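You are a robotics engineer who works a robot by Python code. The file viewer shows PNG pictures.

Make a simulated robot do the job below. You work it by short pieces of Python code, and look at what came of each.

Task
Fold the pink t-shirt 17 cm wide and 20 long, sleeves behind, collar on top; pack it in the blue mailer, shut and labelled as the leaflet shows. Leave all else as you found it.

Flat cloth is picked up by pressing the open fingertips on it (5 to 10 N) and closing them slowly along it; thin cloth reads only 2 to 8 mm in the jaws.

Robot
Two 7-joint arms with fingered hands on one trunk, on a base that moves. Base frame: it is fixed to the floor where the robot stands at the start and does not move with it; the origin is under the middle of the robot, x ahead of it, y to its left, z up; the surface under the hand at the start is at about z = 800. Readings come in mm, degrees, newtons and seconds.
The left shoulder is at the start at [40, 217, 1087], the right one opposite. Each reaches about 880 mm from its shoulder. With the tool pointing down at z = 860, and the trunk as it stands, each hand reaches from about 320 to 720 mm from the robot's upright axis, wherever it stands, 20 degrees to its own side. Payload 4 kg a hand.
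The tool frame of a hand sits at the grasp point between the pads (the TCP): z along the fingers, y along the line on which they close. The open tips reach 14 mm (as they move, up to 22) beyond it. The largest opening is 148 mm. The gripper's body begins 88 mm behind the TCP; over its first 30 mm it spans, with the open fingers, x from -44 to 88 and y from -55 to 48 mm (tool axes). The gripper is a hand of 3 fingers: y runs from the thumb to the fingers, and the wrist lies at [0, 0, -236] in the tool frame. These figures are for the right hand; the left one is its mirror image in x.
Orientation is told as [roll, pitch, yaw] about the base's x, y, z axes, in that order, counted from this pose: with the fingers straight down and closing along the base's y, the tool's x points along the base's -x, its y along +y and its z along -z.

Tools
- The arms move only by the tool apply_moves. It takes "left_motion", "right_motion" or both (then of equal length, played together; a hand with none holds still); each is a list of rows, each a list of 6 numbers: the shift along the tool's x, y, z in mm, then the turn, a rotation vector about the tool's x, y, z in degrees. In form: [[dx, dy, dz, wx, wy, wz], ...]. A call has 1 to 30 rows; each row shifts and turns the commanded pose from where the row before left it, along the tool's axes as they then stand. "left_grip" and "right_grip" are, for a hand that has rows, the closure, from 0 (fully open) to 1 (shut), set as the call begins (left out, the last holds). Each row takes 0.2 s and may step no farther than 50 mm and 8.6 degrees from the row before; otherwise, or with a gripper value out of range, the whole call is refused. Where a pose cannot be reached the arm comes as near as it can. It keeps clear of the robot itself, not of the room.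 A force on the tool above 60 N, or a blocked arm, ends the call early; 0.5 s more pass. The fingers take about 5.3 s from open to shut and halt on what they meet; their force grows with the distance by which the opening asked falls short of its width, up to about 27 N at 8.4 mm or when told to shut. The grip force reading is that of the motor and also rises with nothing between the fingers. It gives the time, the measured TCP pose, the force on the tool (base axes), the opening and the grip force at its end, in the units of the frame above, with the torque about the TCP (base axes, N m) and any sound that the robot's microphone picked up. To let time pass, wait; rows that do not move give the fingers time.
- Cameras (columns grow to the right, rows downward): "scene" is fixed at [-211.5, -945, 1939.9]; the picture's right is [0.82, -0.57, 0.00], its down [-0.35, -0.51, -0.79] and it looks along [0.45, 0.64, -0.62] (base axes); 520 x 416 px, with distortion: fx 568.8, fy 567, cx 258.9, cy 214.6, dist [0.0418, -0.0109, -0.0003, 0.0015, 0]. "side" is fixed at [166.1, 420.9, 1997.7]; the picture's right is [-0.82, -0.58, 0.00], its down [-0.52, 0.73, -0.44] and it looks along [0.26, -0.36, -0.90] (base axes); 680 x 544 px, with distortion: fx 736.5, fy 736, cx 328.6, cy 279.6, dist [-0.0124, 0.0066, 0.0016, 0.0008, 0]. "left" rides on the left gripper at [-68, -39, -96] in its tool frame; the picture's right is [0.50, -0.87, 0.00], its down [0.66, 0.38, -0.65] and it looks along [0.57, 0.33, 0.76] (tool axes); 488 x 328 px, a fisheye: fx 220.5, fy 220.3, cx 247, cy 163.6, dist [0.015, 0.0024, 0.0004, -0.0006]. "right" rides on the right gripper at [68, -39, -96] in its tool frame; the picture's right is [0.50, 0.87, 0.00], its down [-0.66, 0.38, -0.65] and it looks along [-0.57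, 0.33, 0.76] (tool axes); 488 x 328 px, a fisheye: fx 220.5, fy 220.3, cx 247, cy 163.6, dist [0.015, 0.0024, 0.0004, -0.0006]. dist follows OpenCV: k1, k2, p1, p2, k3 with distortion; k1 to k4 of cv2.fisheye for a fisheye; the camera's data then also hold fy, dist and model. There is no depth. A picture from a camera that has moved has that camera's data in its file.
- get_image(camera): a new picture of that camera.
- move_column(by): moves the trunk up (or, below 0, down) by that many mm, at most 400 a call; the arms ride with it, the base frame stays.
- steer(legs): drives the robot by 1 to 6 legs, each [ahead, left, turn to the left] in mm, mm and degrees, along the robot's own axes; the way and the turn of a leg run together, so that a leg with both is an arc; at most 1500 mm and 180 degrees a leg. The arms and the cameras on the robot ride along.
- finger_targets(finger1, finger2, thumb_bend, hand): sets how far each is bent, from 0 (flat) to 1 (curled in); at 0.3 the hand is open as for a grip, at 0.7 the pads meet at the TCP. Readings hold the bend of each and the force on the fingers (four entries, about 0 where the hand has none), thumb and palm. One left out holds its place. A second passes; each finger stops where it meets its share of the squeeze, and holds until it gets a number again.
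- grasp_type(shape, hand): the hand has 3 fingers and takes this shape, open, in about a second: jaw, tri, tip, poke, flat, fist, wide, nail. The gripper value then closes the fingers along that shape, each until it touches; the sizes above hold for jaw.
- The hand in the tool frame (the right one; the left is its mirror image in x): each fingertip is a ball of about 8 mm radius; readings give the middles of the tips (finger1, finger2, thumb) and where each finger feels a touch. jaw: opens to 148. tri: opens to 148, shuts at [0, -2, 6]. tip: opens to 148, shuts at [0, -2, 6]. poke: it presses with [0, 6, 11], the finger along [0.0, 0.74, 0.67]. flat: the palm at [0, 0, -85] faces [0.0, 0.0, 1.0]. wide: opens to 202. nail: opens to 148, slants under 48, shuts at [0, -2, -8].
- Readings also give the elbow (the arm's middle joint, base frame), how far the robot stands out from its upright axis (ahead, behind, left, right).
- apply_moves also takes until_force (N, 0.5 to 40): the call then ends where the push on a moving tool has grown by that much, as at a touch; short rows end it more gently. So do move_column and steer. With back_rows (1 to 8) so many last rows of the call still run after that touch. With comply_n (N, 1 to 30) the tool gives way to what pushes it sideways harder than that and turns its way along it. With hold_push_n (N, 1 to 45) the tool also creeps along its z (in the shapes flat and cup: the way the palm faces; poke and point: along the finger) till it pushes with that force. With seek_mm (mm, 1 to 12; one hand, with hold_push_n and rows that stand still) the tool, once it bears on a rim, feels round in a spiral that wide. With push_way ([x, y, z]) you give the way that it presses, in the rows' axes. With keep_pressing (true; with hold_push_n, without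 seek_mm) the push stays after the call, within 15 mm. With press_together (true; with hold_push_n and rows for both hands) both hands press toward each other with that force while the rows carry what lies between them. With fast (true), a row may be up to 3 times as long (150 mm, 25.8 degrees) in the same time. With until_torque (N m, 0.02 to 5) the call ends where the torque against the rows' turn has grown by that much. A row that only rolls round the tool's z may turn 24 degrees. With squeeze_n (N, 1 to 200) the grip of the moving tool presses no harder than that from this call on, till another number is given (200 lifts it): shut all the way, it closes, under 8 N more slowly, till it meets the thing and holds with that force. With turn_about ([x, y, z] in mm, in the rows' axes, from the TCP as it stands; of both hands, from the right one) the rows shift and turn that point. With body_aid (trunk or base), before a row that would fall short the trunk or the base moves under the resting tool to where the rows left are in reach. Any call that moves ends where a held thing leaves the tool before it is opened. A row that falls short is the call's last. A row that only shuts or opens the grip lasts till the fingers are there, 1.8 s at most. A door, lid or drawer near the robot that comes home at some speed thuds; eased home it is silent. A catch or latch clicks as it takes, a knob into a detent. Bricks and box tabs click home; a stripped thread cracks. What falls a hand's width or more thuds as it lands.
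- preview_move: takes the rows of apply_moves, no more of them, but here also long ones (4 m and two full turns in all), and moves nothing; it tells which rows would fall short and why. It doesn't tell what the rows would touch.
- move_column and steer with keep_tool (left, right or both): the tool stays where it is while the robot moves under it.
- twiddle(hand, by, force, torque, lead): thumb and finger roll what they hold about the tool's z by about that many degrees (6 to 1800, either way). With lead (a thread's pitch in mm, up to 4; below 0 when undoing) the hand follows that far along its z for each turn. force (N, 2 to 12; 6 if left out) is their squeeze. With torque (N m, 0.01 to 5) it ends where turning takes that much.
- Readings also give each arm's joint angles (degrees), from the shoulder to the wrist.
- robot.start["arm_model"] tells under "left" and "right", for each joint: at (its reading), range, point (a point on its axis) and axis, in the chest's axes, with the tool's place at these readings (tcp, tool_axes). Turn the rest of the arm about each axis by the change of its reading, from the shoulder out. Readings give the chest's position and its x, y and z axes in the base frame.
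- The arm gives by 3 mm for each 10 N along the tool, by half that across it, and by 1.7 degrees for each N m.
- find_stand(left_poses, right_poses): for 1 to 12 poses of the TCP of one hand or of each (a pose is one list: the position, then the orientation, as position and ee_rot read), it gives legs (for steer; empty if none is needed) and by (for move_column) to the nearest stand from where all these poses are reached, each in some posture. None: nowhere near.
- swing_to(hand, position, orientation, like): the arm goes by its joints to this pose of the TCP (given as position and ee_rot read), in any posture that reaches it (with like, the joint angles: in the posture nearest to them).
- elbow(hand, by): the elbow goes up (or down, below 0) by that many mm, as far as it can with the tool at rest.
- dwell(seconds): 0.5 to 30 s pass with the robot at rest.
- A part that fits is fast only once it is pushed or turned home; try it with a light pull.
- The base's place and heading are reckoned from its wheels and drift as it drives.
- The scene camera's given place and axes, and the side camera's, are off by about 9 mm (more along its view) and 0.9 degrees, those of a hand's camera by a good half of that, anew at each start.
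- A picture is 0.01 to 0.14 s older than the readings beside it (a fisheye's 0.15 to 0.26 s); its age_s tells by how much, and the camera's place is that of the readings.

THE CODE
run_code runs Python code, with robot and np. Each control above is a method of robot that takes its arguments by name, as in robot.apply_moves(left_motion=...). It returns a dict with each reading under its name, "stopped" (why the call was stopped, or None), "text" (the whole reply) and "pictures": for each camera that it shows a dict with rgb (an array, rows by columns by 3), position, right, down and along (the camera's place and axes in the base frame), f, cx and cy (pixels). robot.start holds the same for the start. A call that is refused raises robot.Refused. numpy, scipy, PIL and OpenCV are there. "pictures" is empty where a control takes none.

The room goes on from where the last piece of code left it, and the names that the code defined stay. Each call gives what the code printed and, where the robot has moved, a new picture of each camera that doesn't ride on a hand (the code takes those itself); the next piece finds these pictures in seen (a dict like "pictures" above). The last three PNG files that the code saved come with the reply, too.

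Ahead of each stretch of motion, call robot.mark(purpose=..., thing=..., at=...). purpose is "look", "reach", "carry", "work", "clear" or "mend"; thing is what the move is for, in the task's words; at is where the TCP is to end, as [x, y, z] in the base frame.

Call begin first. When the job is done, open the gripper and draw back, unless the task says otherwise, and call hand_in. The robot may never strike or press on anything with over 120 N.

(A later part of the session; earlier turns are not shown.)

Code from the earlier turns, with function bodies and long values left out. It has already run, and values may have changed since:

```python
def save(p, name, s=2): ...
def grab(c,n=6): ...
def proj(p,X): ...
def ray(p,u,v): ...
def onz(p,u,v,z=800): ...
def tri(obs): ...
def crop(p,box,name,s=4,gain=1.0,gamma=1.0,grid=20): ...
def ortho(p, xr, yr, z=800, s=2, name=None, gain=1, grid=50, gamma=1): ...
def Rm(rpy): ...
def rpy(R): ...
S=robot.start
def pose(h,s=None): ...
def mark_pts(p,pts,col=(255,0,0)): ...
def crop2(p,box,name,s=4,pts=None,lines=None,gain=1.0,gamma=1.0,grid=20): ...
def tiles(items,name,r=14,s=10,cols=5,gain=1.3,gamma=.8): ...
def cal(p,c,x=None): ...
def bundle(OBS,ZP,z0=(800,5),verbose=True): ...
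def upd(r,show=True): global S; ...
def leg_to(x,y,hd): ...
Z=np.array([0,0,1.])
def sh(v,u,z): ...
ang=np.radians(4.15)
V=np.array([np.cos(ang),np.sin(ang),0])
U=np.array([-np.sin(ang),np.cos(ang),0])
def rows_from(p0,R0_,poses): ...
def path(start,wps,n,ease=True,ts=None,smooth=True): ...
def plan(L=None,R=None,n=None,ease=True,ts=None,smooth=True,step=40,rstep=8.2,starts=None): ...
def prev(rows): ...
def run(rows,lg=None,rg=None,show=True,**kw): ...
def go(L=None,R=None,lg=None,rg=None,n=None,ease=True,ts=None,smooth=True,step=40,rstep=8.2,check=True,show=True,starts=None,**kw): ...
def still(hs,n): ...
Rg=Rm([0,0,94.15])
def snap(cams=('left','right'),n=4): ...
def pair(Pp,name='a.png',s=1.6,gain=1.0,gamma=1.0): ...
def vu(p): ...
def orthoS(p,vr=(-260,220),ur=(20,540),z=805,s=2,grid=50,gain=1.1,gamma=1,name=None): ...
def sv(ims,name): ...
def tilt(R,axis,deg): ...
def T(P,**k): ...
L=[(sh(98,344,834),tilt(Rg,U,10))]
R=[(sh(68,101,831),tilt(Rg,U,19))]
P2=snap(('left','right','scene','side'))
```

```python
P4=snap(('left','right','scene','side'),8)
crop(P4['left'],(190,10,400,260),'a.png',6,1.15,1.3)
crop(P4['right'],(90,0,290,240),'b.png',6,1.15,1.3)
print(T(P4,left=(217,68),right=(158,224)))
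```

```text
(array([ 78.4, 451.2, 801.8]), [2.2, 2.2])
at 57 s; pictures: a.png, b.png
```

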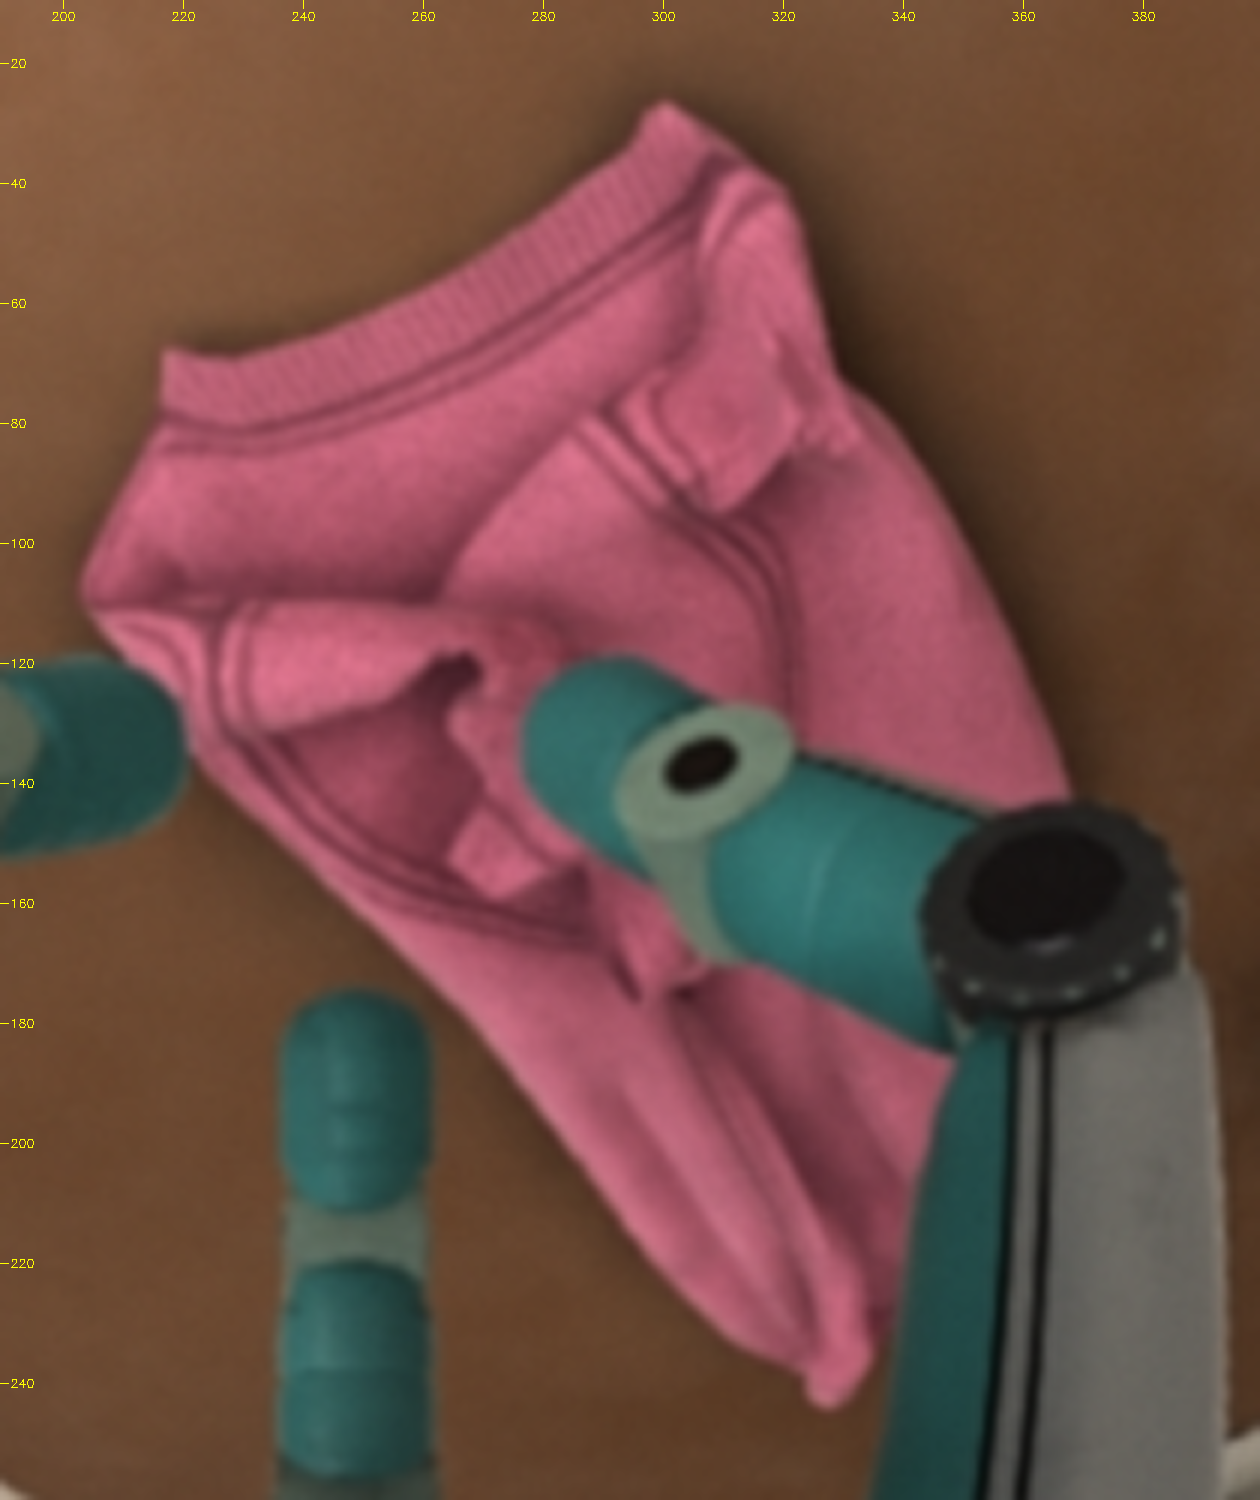

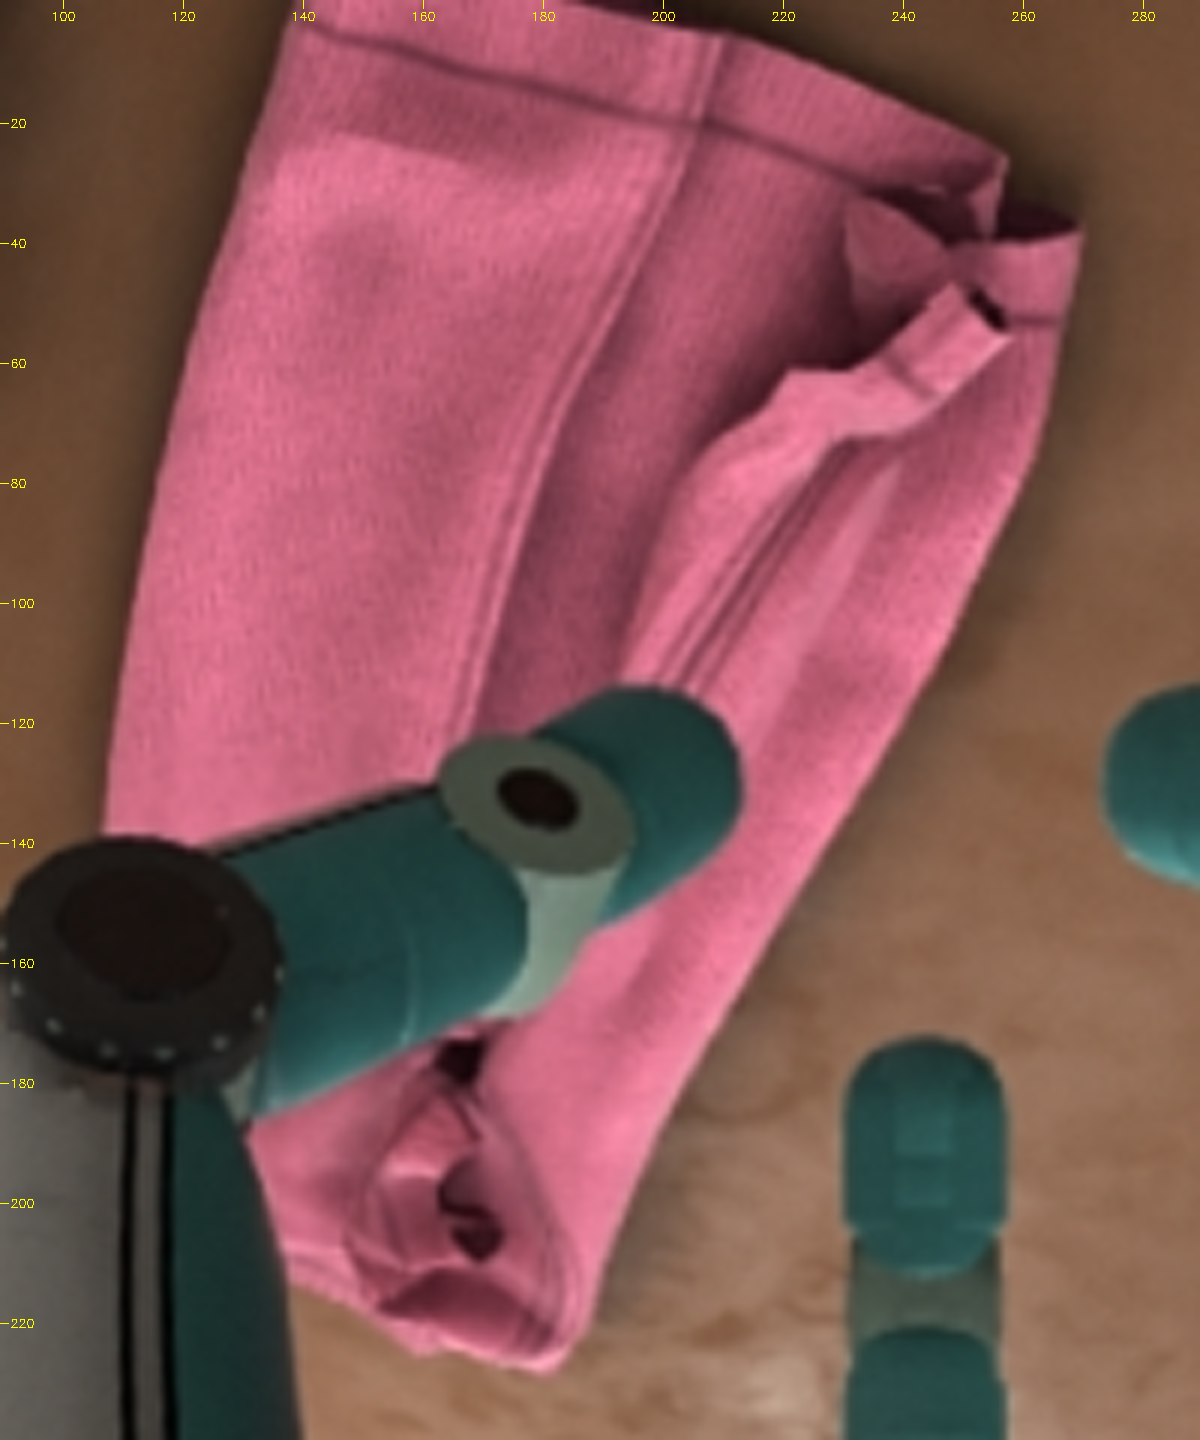

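```python
Rs=tilt(Rg,U,-2.5)
robot.mark(purpose='reach',thing='pink t-shirt',at=sh(127,238,818).tolist())
r=go(R=[(sh(124,230,865),Rs),(sh(127,238,822),Rs)],step=30,show=False)
r=run(still(['right'],5),hold_push_n=3)
print(S['right_torque'],S['right_finger forces'],S['right_bend'],S['right_fingertips'])
P2=snap(('left','right'));pair(P2)
sv([orthoS(P2[c],s=1.5,vr=(-50,280),z=812) for c in('left','right')],'b.png')
```

```text
t 61.4 stopped None base [-57.3, 549.1, 4.8] chest z 1086.4
  left [553.9, 757.7, 934.8] [0.0, -0.1, 94.1] F [0.2, 0.3, 0.8] gap 39.2 gf 0.0 elb [306.0, 893.0, 1146.9] q [100.1, 19.8, -93.4, 60.1, -120.9, 116.2, 0.9]
  right [600.0, 577.9, 817.1] [-2.5, 0.0, 94.0] F [0.2, 0.6, 3.5] gap 39.2 gf 0.1 elb [362.0, 409.0, 1081.0] q [89.8, -1.9, -99.6, 36.8, -114.2, 98.4, 9.1]
  * left_mean force [0.11, 0.15, 0.89]
  * right_mean force [0.13, 0.17, 1.18]
  * right joints allow a turn about the tool's z of [170.0, -180.0]
[-0.06, 0.06, 0.01] [0.0, 0.0, 0.0, 0.0, 0.0, 0.0] [0.6, 0.6, 0.59] [[24.3, 13.5, 5.7], [-24.5, 13.6, 5.7], [-0.4, -27.2, 5.6]]
at 61 s; pictures: scene, side, a.png, b.png
```

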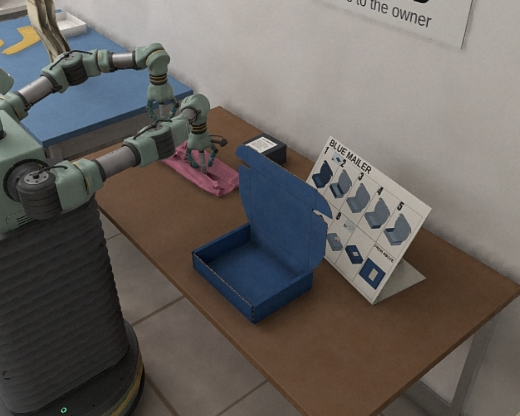

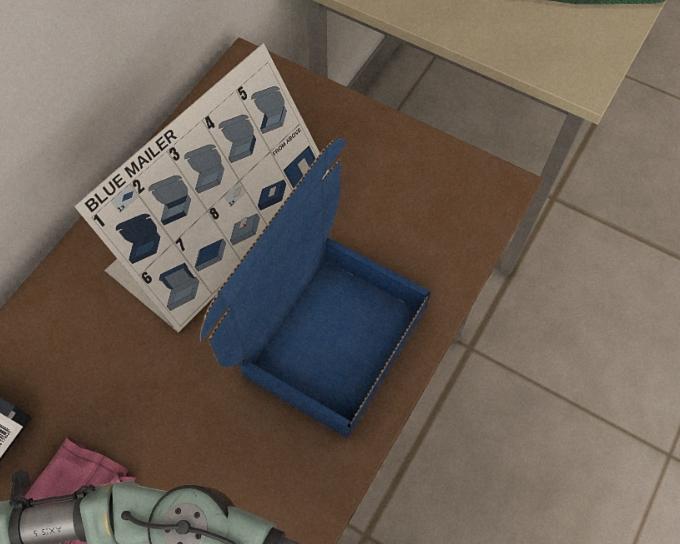

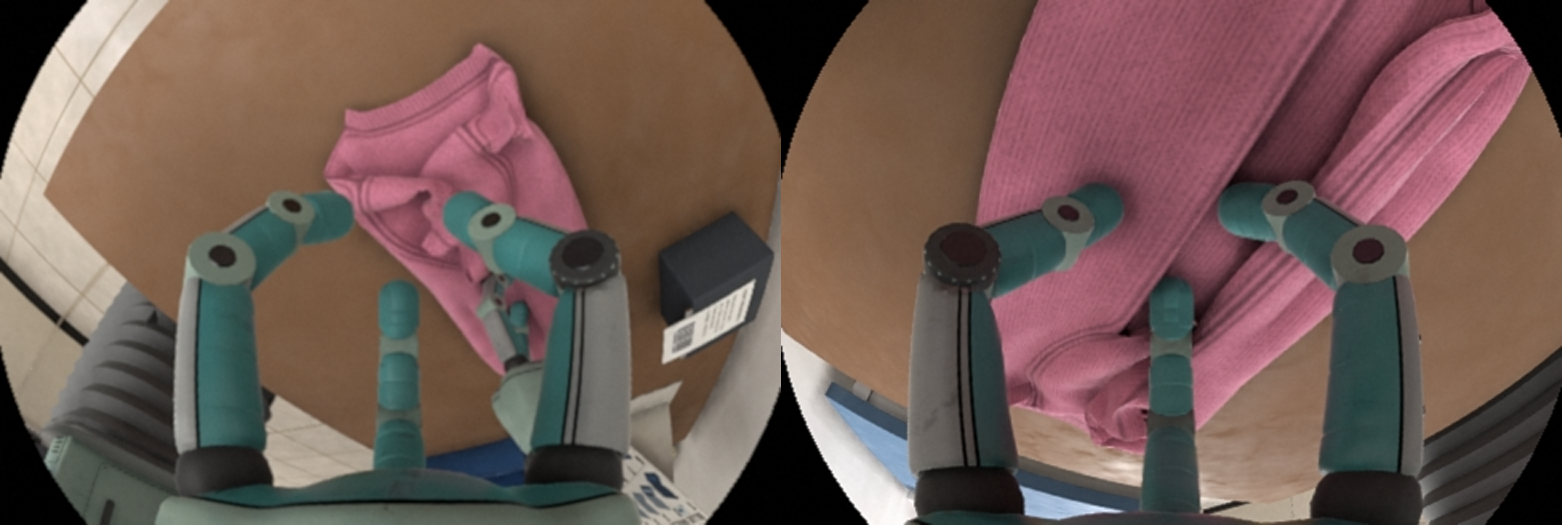

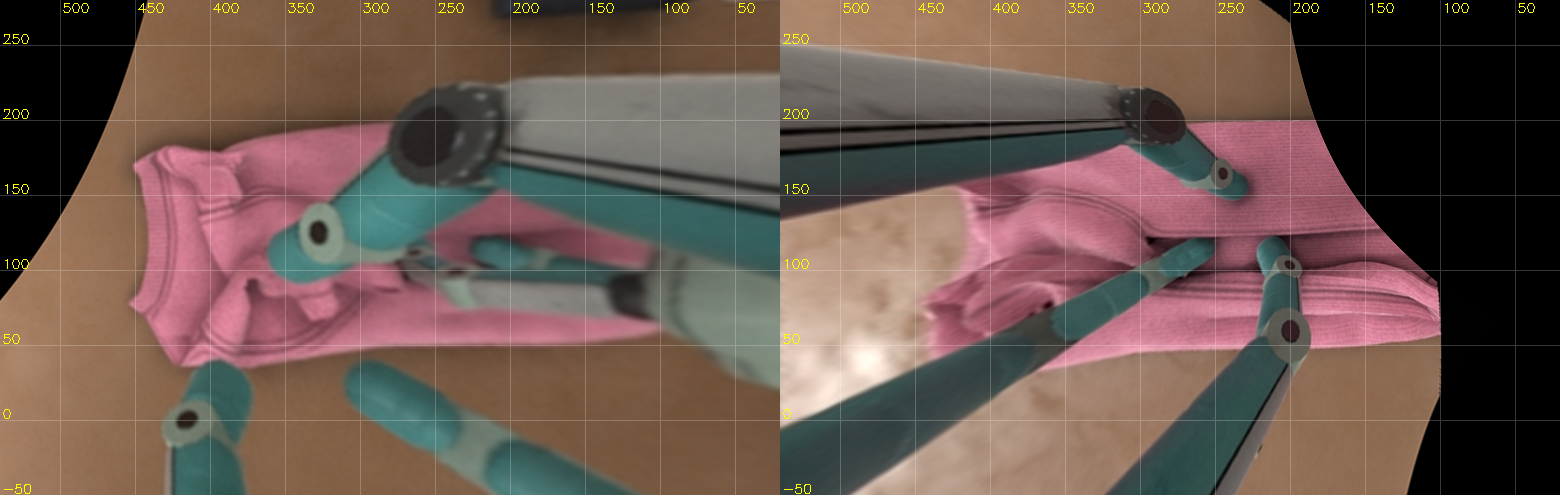

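```python
robot.mark(purpose='work',thing='pink t-shirt',at=S['right_position'])
r=upd(robot.finger_targets(thumb_bend=0.38,hand='right'))
print(S['right_torque'],S['right_finger forces'],S['right_bend'],S['right_fingertips'])
P2=snap(('left','right'));pair(P2)
sv([orthoS(P2[c],s=1.5,vr=(-50,280),z=812) for c in('left','right')],'b.png')
```

```text
t 62.4 stopped None base [-57.3, 549.1, 4.8] chest z 1086.4
  left [553.9, 757.6, 934.7] [0.0, -0.1, 94.0] F [0.2, 0.0, 0.9] gap 39.2 gf 0.1 elb [306.0, 893.0, 1146.9] q [100.1, 19.8, -93.4, 60.1, -120.9, 116.2, 0.9]
  right [599.8, 577.9, 816.9] [-2.4, -0.1, 94.0] F [-0.1, 0.4, 3.1] gap 68.8 gf 0.0 elb [362.0, 409.0, 1081.0] q [89.8, -1.9, -99.6, 36.7, -114.2, 98.5, 9.0]
  * left_mean force [0.12, 0.14, 0.88]
  * right_mean force [-0.29, 0.33, 3.37]
[-0.02, 0.1, 0.0] [0.0, 0.0, 0.0, 0.0, 0.0, 0.0] [0.6, 0.6, 0.41] [[23.7, 13.2, 5.6], [-24.5, 13.6, 5.7], [-0.2, -67.2, 6.3]]
at 63 s; pictures: scene, side, a.png, b.png
```

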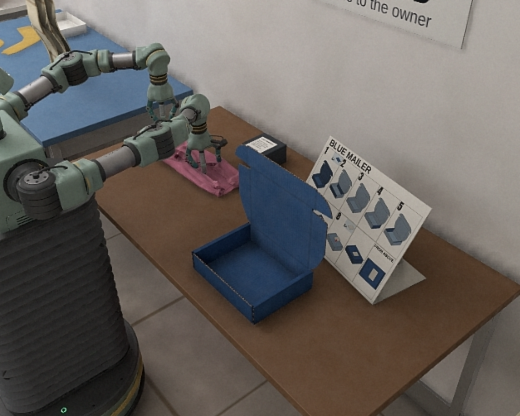

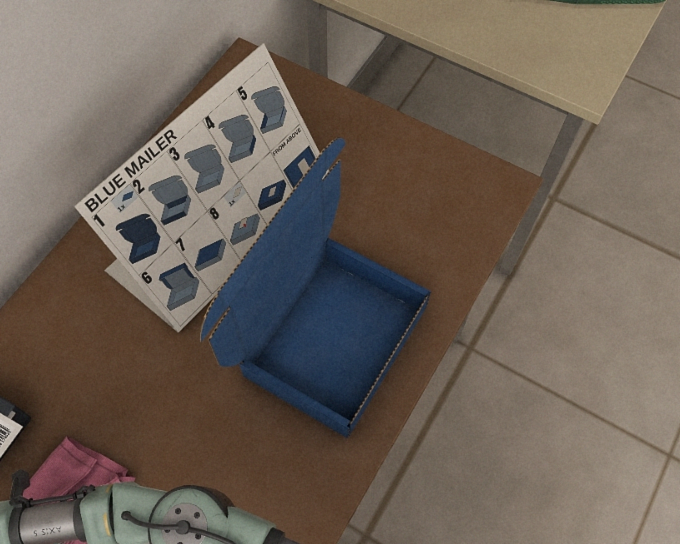

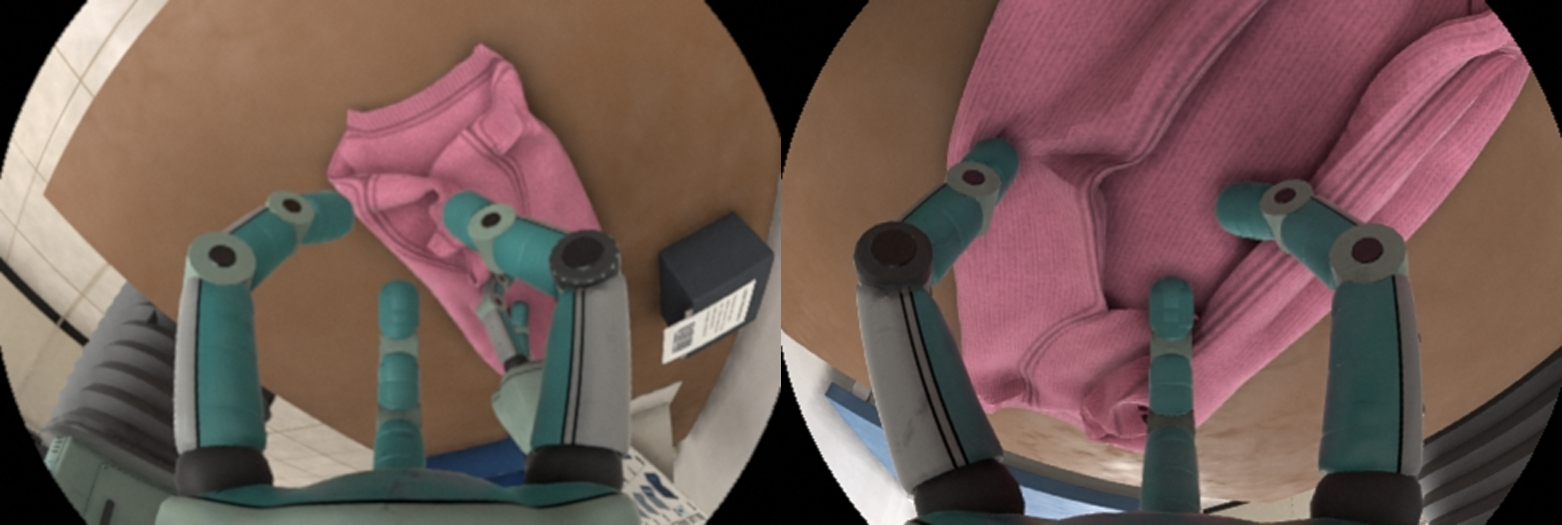

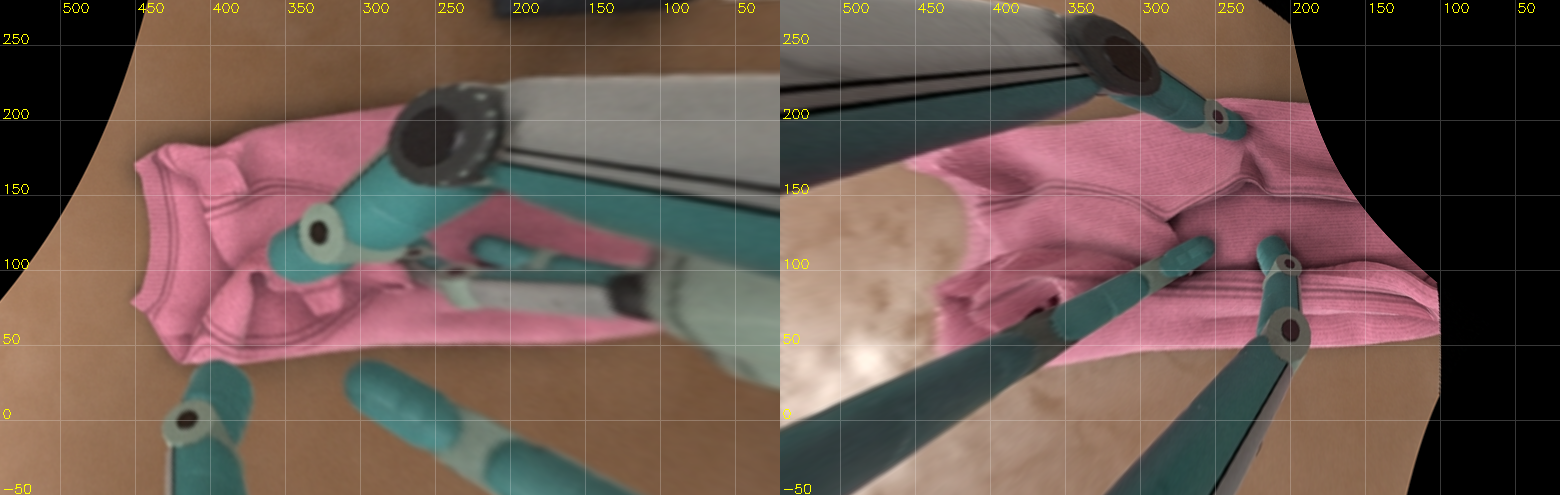

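```python
Rk=tilt(tilt(Rg,V,-18),U,-12)
print((Rk@[0,0,-236])@V,(Rk@[0,0,-236])@U)
L=[(sh(150,368,870),Rk),(sh(160,356,824),Rk)]
print(prev(plan([*L,(sh(196,356,822),Rk)])))
robot.mark(purpose='reach',thing='pink t-shirt',at=L[-1][0].tolist())
r=go(L,lg=.93,step=22)
f0=np.array(S['left_ft_force'])
r=run(still(['left'],4),hold_push_n=2.2)
P2=snap(('left','right'));pair(P2)
sv([orthoS(P2[c],s=1.5,vr=(-50,280),z=812) for c in('left','right')],'b.png')
```

```text
-46.66564133441688 72.92801067248757
every row is in reach
left fingertips at the last pose, as now bent (base frame): [[647.0, 720.0, 807.0], [647.0, 675.0, 821.0], [688.0, 701.0, 823.0]]
t 64.8 stopped None base [-57.3, 549.1, 4.8] chest z 1086.4
  left [623.2, 698.4, 824.6] [-12.6, 17.7, 90.4] F [0.2, 1.0, 1.5] gap 10.4 gf 0.1 elb [312.0, 883.0, 1041.0] q [81.5, 18.0, -78.1, 54.5, -118.7, 86.3, 6.7]
  right [599.7, 578.0, 816.9] [-2.4, 0.0, 94.0] F [-0.3, 0.1, 3.0] gap 68.8 gf 0.0 elb [362.0, 409.0, 1081.0] q [89.8, -1.9, -99.6, 36.7, -114.2, 98.5, 9.0]
  * left joints allow a turn about the tool's z of [180.0, -180.0]
t 65.8 stopped None base [-57.3, 549.1, 4.8] chest z 1086.4
  left [623.9, 698.3, 824.0] [-12.6, 17.7, 90.4] F [0.4, 0.7, 1.7] gap 10.4 gf 0.1 elb [312.0, 882.0, 1041.0] q [81.5, 17.8, -78.1, 54.1, -118.6, 86.3, 6.4]
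  right [599.8, 577.9, 816.8] [-2.4, -0.1, 94.0] F [-0.4, 0.4, 3.1] gap 68.8 gf 0.0 elb [362.0, 409.0, 1081.0] q [89.8, -1.9, -99.6, 36.7, -114.2, 98.5, 9.0]
  * left_mean force [0.35, 0.86, 1.75]
  * right_mean force [-0.27, 0.36, 3.14]
  * left joints allow a turn about the tool's z of [180.0, -180.0]
at 66 s; pictures: scene, side, a.png, b.png
```

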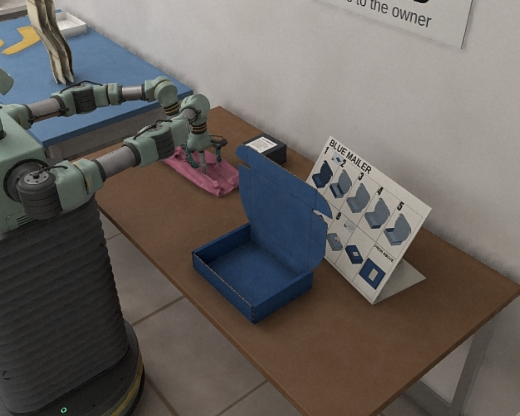

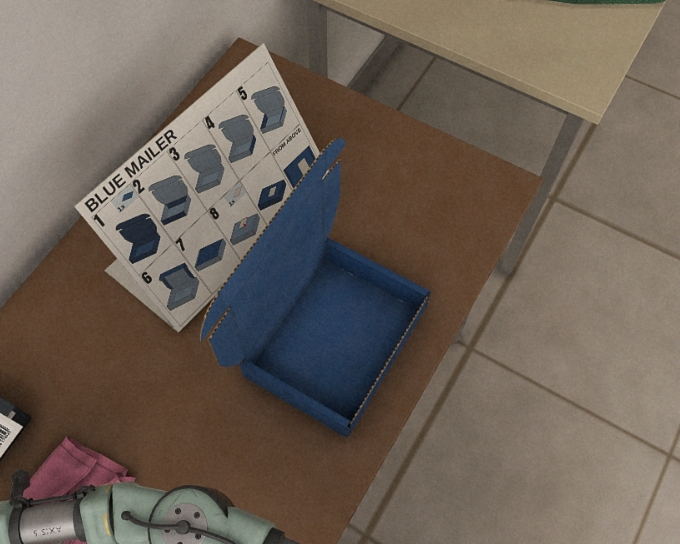

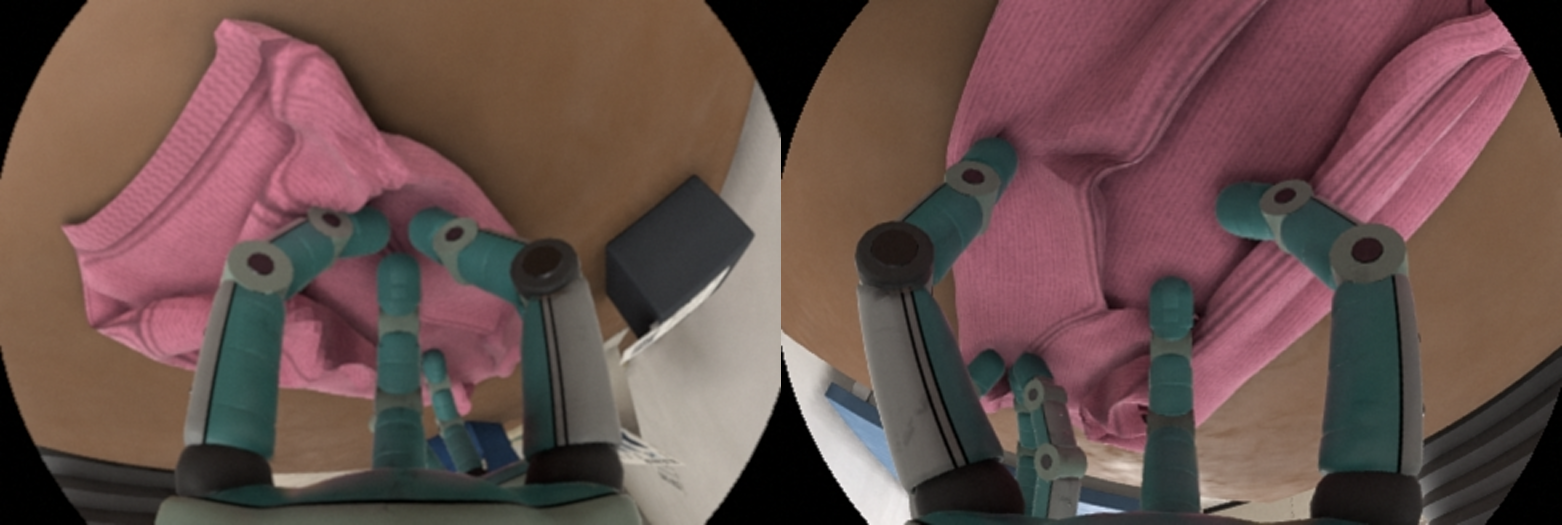

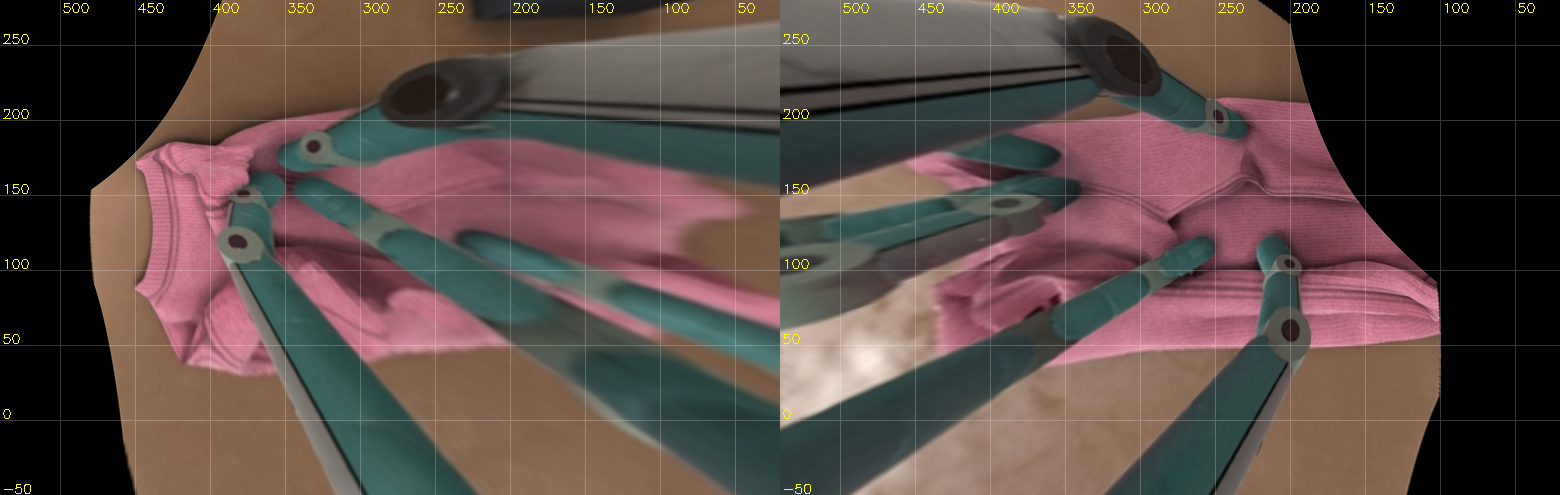

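```python
p,R_=pose('left')
robot.mark(purpose='work',thing='pink t-shirt',at=(p+32*V).tolist())
r=go([(p+32*V-0.5*Z,R_)],step=8)
P2=snap(('left','right'));pair(P2)
sv([orthoS(P2[c],s=1.5,vr=(-50,280),z=812) for c in('left','right')],'b.png')
```

```text
t 68.0 stopped None base [-57.3, 549.1, 4.8] chest z 1086.4
  left [656.3, 700.0, 824.1] [-12.6, 17.7, 90.3] F [0.7, 0.6, 2.0] gap 10.4 gf 0.0 elb [326.0, 829.0, 1052.0] q [83.4, 9.4, -77.9, 33.5, -115.4, 86.4, -6.2]
  right [599.8, 577.9, 816.8] [-2.4, -0.1, 94.0] F [-0.2, 0.3, 3.2] gap 68.8 gf 0.0 elb [362.0, 409.0, 1081.0] q [89.8, -1.9, -99.6, 36.7, -114.2, 98.5, 9.1]
  * left joints allow a turn about the tool's z of [160.0, -180.0]
at 68 s; pictures: scene, side, a.png, b.png
```

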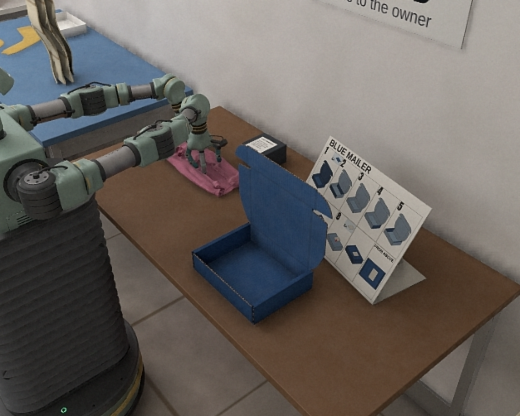

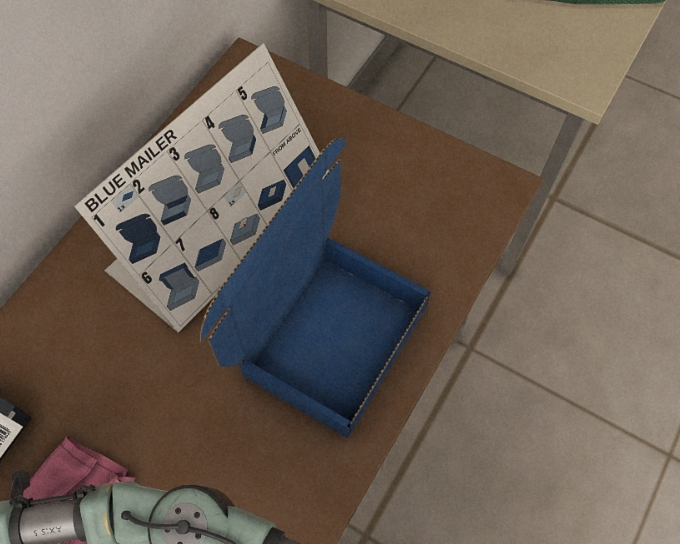

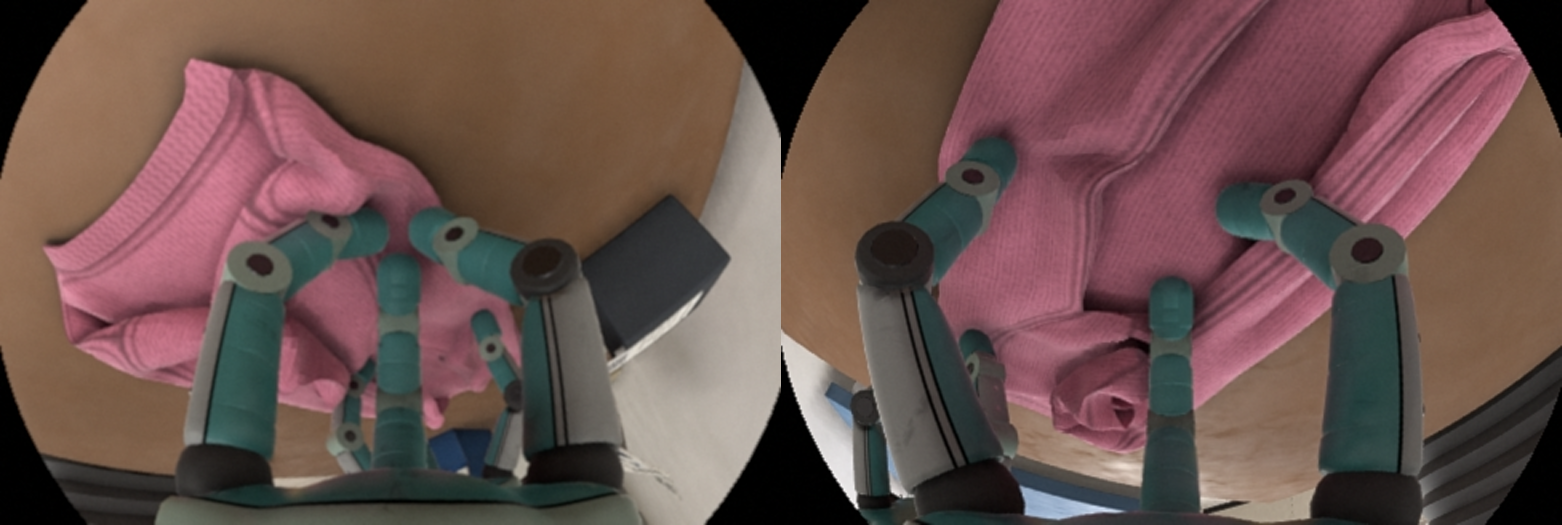

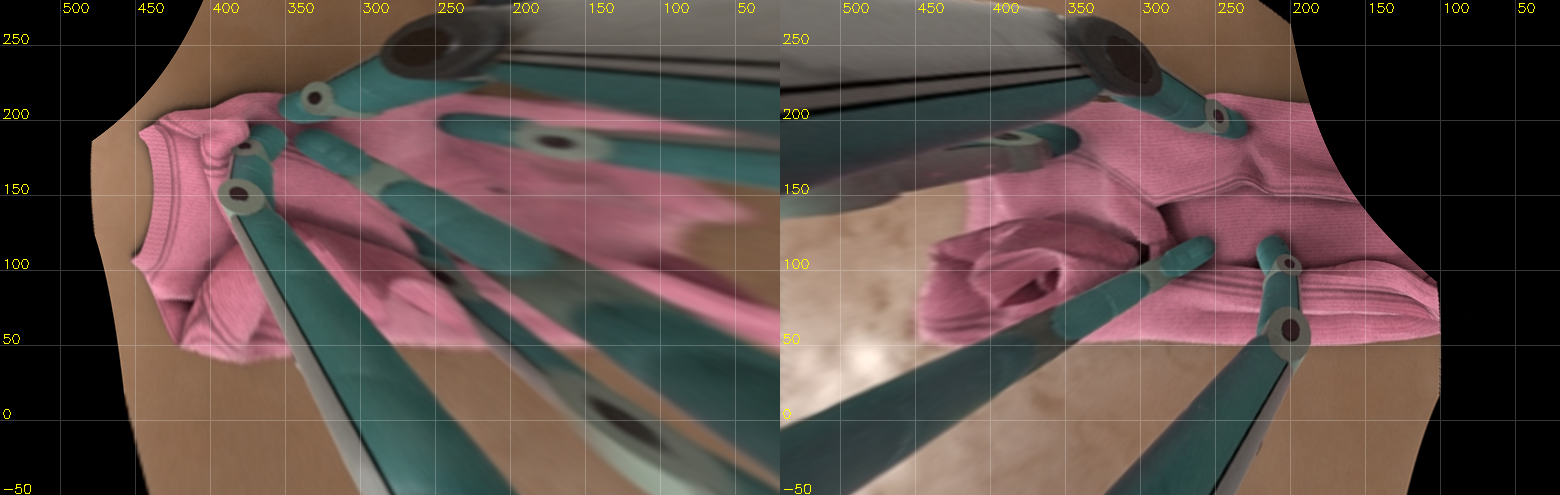

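```python
pl,Rl=pose('left');pr,Rr=pose('right')
d=-135*V+70*U
robot.mark(purpose='carry',thing='pink t-shirt',at=(pr+d).tolist())
r=go([(pl+d,Rl)],[(pr+d,Rr)],step=16)
P2=snap(('left','right','scene','side'));pair(P2)
sv([orthoS(P2[c],s=1.5,vr=(-150,200),ur=(80,600),z=812) for c in('left','right')],'b.png')
```

```text
t 71.9 stopped None base [-57.3, 549.1, 4.8] chest z 1086.4
  left [515.9, 760.5, 823.3] [-12.6, 17.7, 90.4] F [0.5, 0.4, 2.2] gap 10.4 gf 0.1 elb [242.0, 1003.0, 1030.0] q [77.8, 39.8, -77.9, 90.8, -121.6, 86.6, 21.6]
  right [458.9, 637.9, 816.4] [-2.5, 0.0, 94.1] F [1.1, -0.4, 5.0] gap 68.1 gf 0.0 elb [367.0, 369.0, 1089.0] q [90.9, 4.4, -97.6, 80.1, -120.6, 98.5, 46.4]
  * left joints allow a turn about the tool's z of [200.0, -180.0]
  * right joints allow a turn about the tool's z of [150.0, -220.0]
at 72 s; pictures: scene, side, a.png, b.png
```

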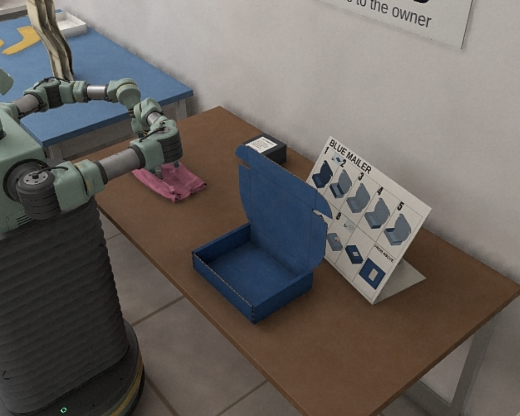

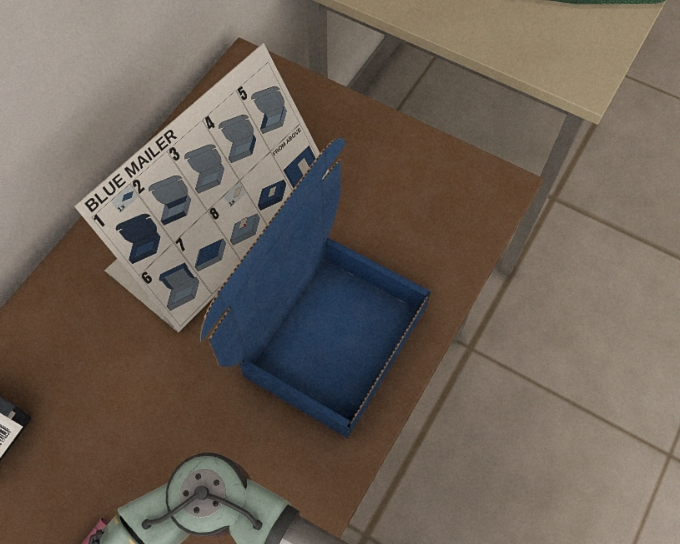

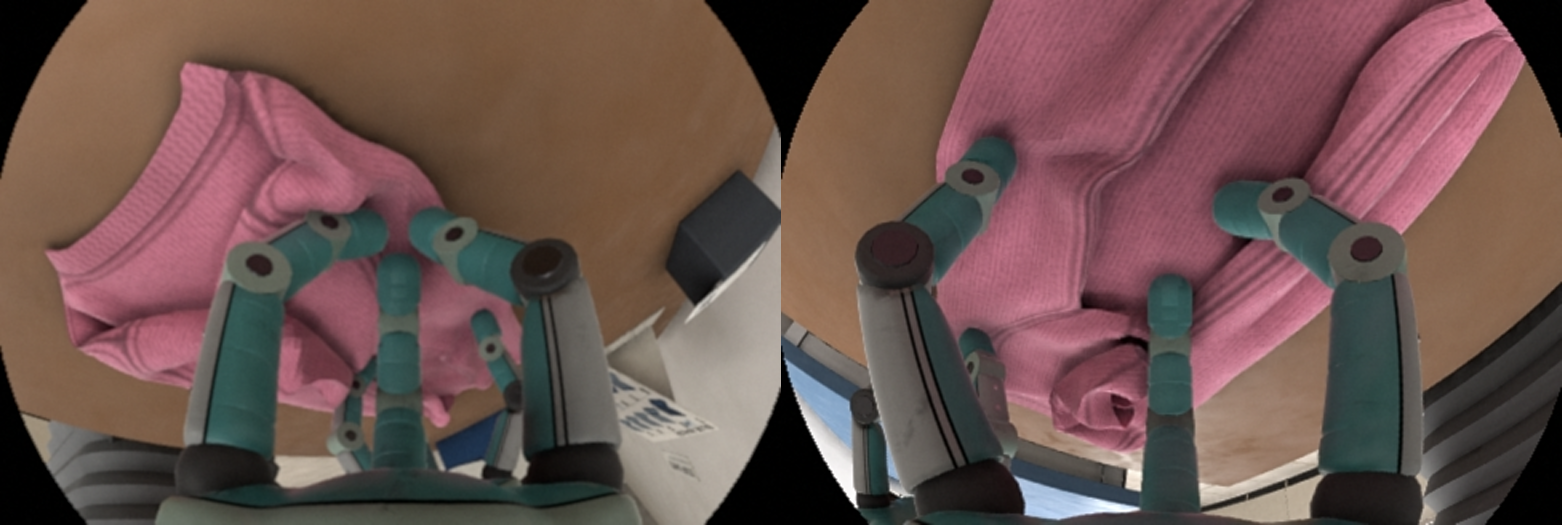

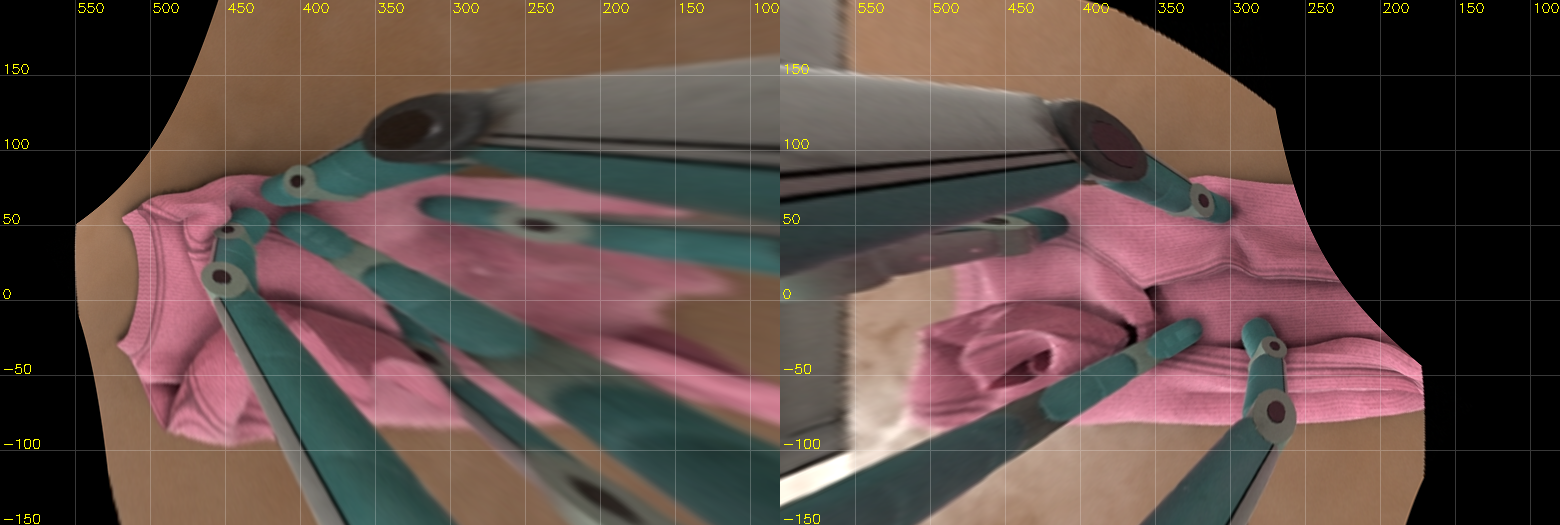

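```python
pl,Rl=pose('left');pr,Rr=pose('right')
for tl_,tr_ in[(0,0),(3,-3),(5,-6),(8,-10)]:
    RL=tilt(Rg,U,tl_);RR=tilt(Rg,U,tr_)
    L=[(pl+35*Z,Rl),(sh(56,490,865),RL),(sh(56,490,818),RL)];R=[(pr+40*Z,Rr),(sh(-58,470,868),RR),(sh(-58,492,818),RR)]
    print(tl_,tr_,prev(plan(L,R,ts=[0,.2,.75,1],step=35)).split('\nleft fingertips')[0])
```

```text
0 0 right hand would fall short: row 13, 14, 15 (row 13: joint 2 at its end (1 is at the shoulder); short by 10.0 mm and 0.0 degrees; no clear posture reaches the last pose from here; it does with the base 100.0 mm ahead and 0.0 to the left; it does with the tool turned by [1.0, -15.0, 0.0] degrees about the base axes; with body_aid the robot looks for a place from which the rows are in reach)
3 -3 right hand would fall short: row 14, 15 (row 14: joint 2 at its end (1 is at the shoulder); short by 15.0 mm and 1.0 degrees; no clear posture reaches the last pose from here; it does with the base 100.0 mm ahead and 0.0 to the left; it does with the tool turned by [1.0, -15.0, 0.0] degrees about the base axes; with body_aid the robot looks for a place from which the rows are in reach)
5 -6 right hand would fall short: row 14, 15 (row 14: joint 2 at its end (1 is at the shoulder); short by 4.0 mm and 0.0 degrees; no clear posture reaches the last pose from here; it does with the base 100.0 mm ahead and 0.0 to the left; it does with the tool turned by [1.0, -15.0, 0.0] degrees about the base axes; with body_aid the robot looks for a place from which the rows are in reach)
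8 -10 right hand would fall short: row 16 (row 16: joint 2 at its end (1 is at the shoulder); short by 7.0 mm and 0.0 degrees; no clear posture reaches the last pose from here; it does with the base 100.0 mm ahead and 0.0 to the left; it does with the tool turned by [1.0, -15.0, 0.0] degrees about the base axes; with body_aid the robot looks for a place from which the rows are in reach)
at 72 s; pictures: scene, side
```

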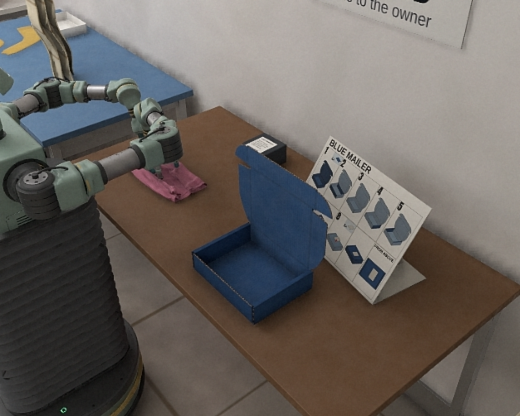

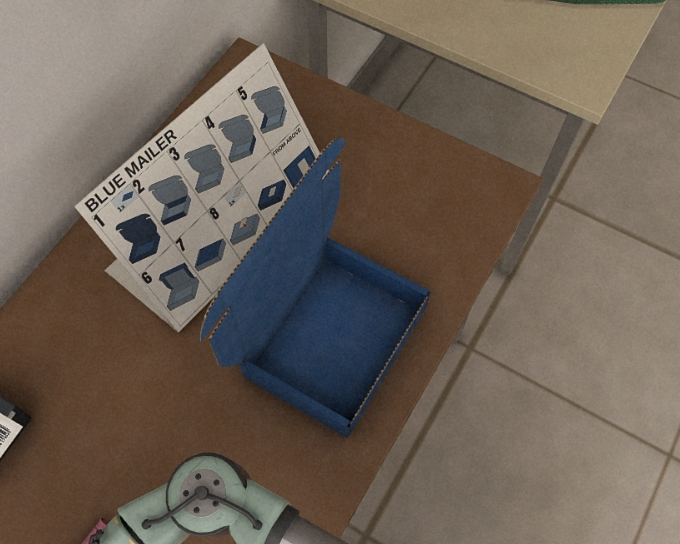

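```python
robot.mark(purpose='reach',thing='pink t-shirt',at=sh(-58,492,818).tolist())
RL=tilt(Rg,U,4);RR=tilt(Rg,U,-5)
r=go([(pl+25*Z,Rl),(sh(58,420,885),tilt(tilt(Rg,V,-8),U,2))],[(pr+25*Z,Rr),(sh(-58,335,885),RR)],ts=[0,.35,1],step=22,show=False)
x,y,hd=S['robot x, y, heading']
r=upd(robot.steer(legs=[leg_to(x-90*np.sin(ang),y+90*np.cos(ang),4.15)]))
print(vu(S['left_position']),vu(S['right_position']),vu(S['robot x, y, heading']))
P2=snap(('left','right','scene','side'));pair(P2)
sv([orthoS(P2[c],s=1.5,vr=(-150,200),ur=(80,600),z=808) for c in('left','right')],'b.png')
orthoS(P2['scene'],s=1.5,vr=(-150,200),ur=(80,600),z=808,name='c.png')
for tl_,tr_ in[(0,0),(3,-3),(5,-6)]:
    RL=tilt(Rg,U,tl_);RR=tilt(Rg,U,tr_)
    L=[(sh(56,490,865),RL),(sh(56,490,818),RL)];R=[(sh(-58,485,868),RR),(sh(-58,492,818),RR)]
    print(tl_,tr_,prev(plan(L,R,step=35)).split('\nleft fingertips')[0])
```

```text
STOP stopped in row 4 (right hand): the held thing left the tool; the commanded pose is now the measured one
t 75.3 stopped None base [-61.5, 638.4, 4.1] chest z 1086.4
  left [512.6, 842.2, 858.2] [-9.1, 15.4, 90.7] F [1.1, 0.5, 1.4] gap 9.6 gf 0.2 elb [254.0, 1079.0, 1060.0] q [83.9, 37.6, -79.9, 88.0, -119.7, 94.1, 19.1]
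  right [448.4, 723.4, 850.4] [-3.1, 0.0, 93.3] F [0.0, 0.8, -0.1] gap 68.8 gf 0.1 elb [358.0, 452.0, 1113.0] q [94.6, 4.6, -96.5, 82.3, -119.2, 100.9, 47.0]
[ 60.2 507.4 858.2] [-12.5 393.5 850.4] [-527.2  345.7    4.1]
0 0 every row is in reach
3 -3 every row is in reach
5 -6 every row is in reach
at 75 s; pictures: scene, side, a.png, b.png, c.png
```

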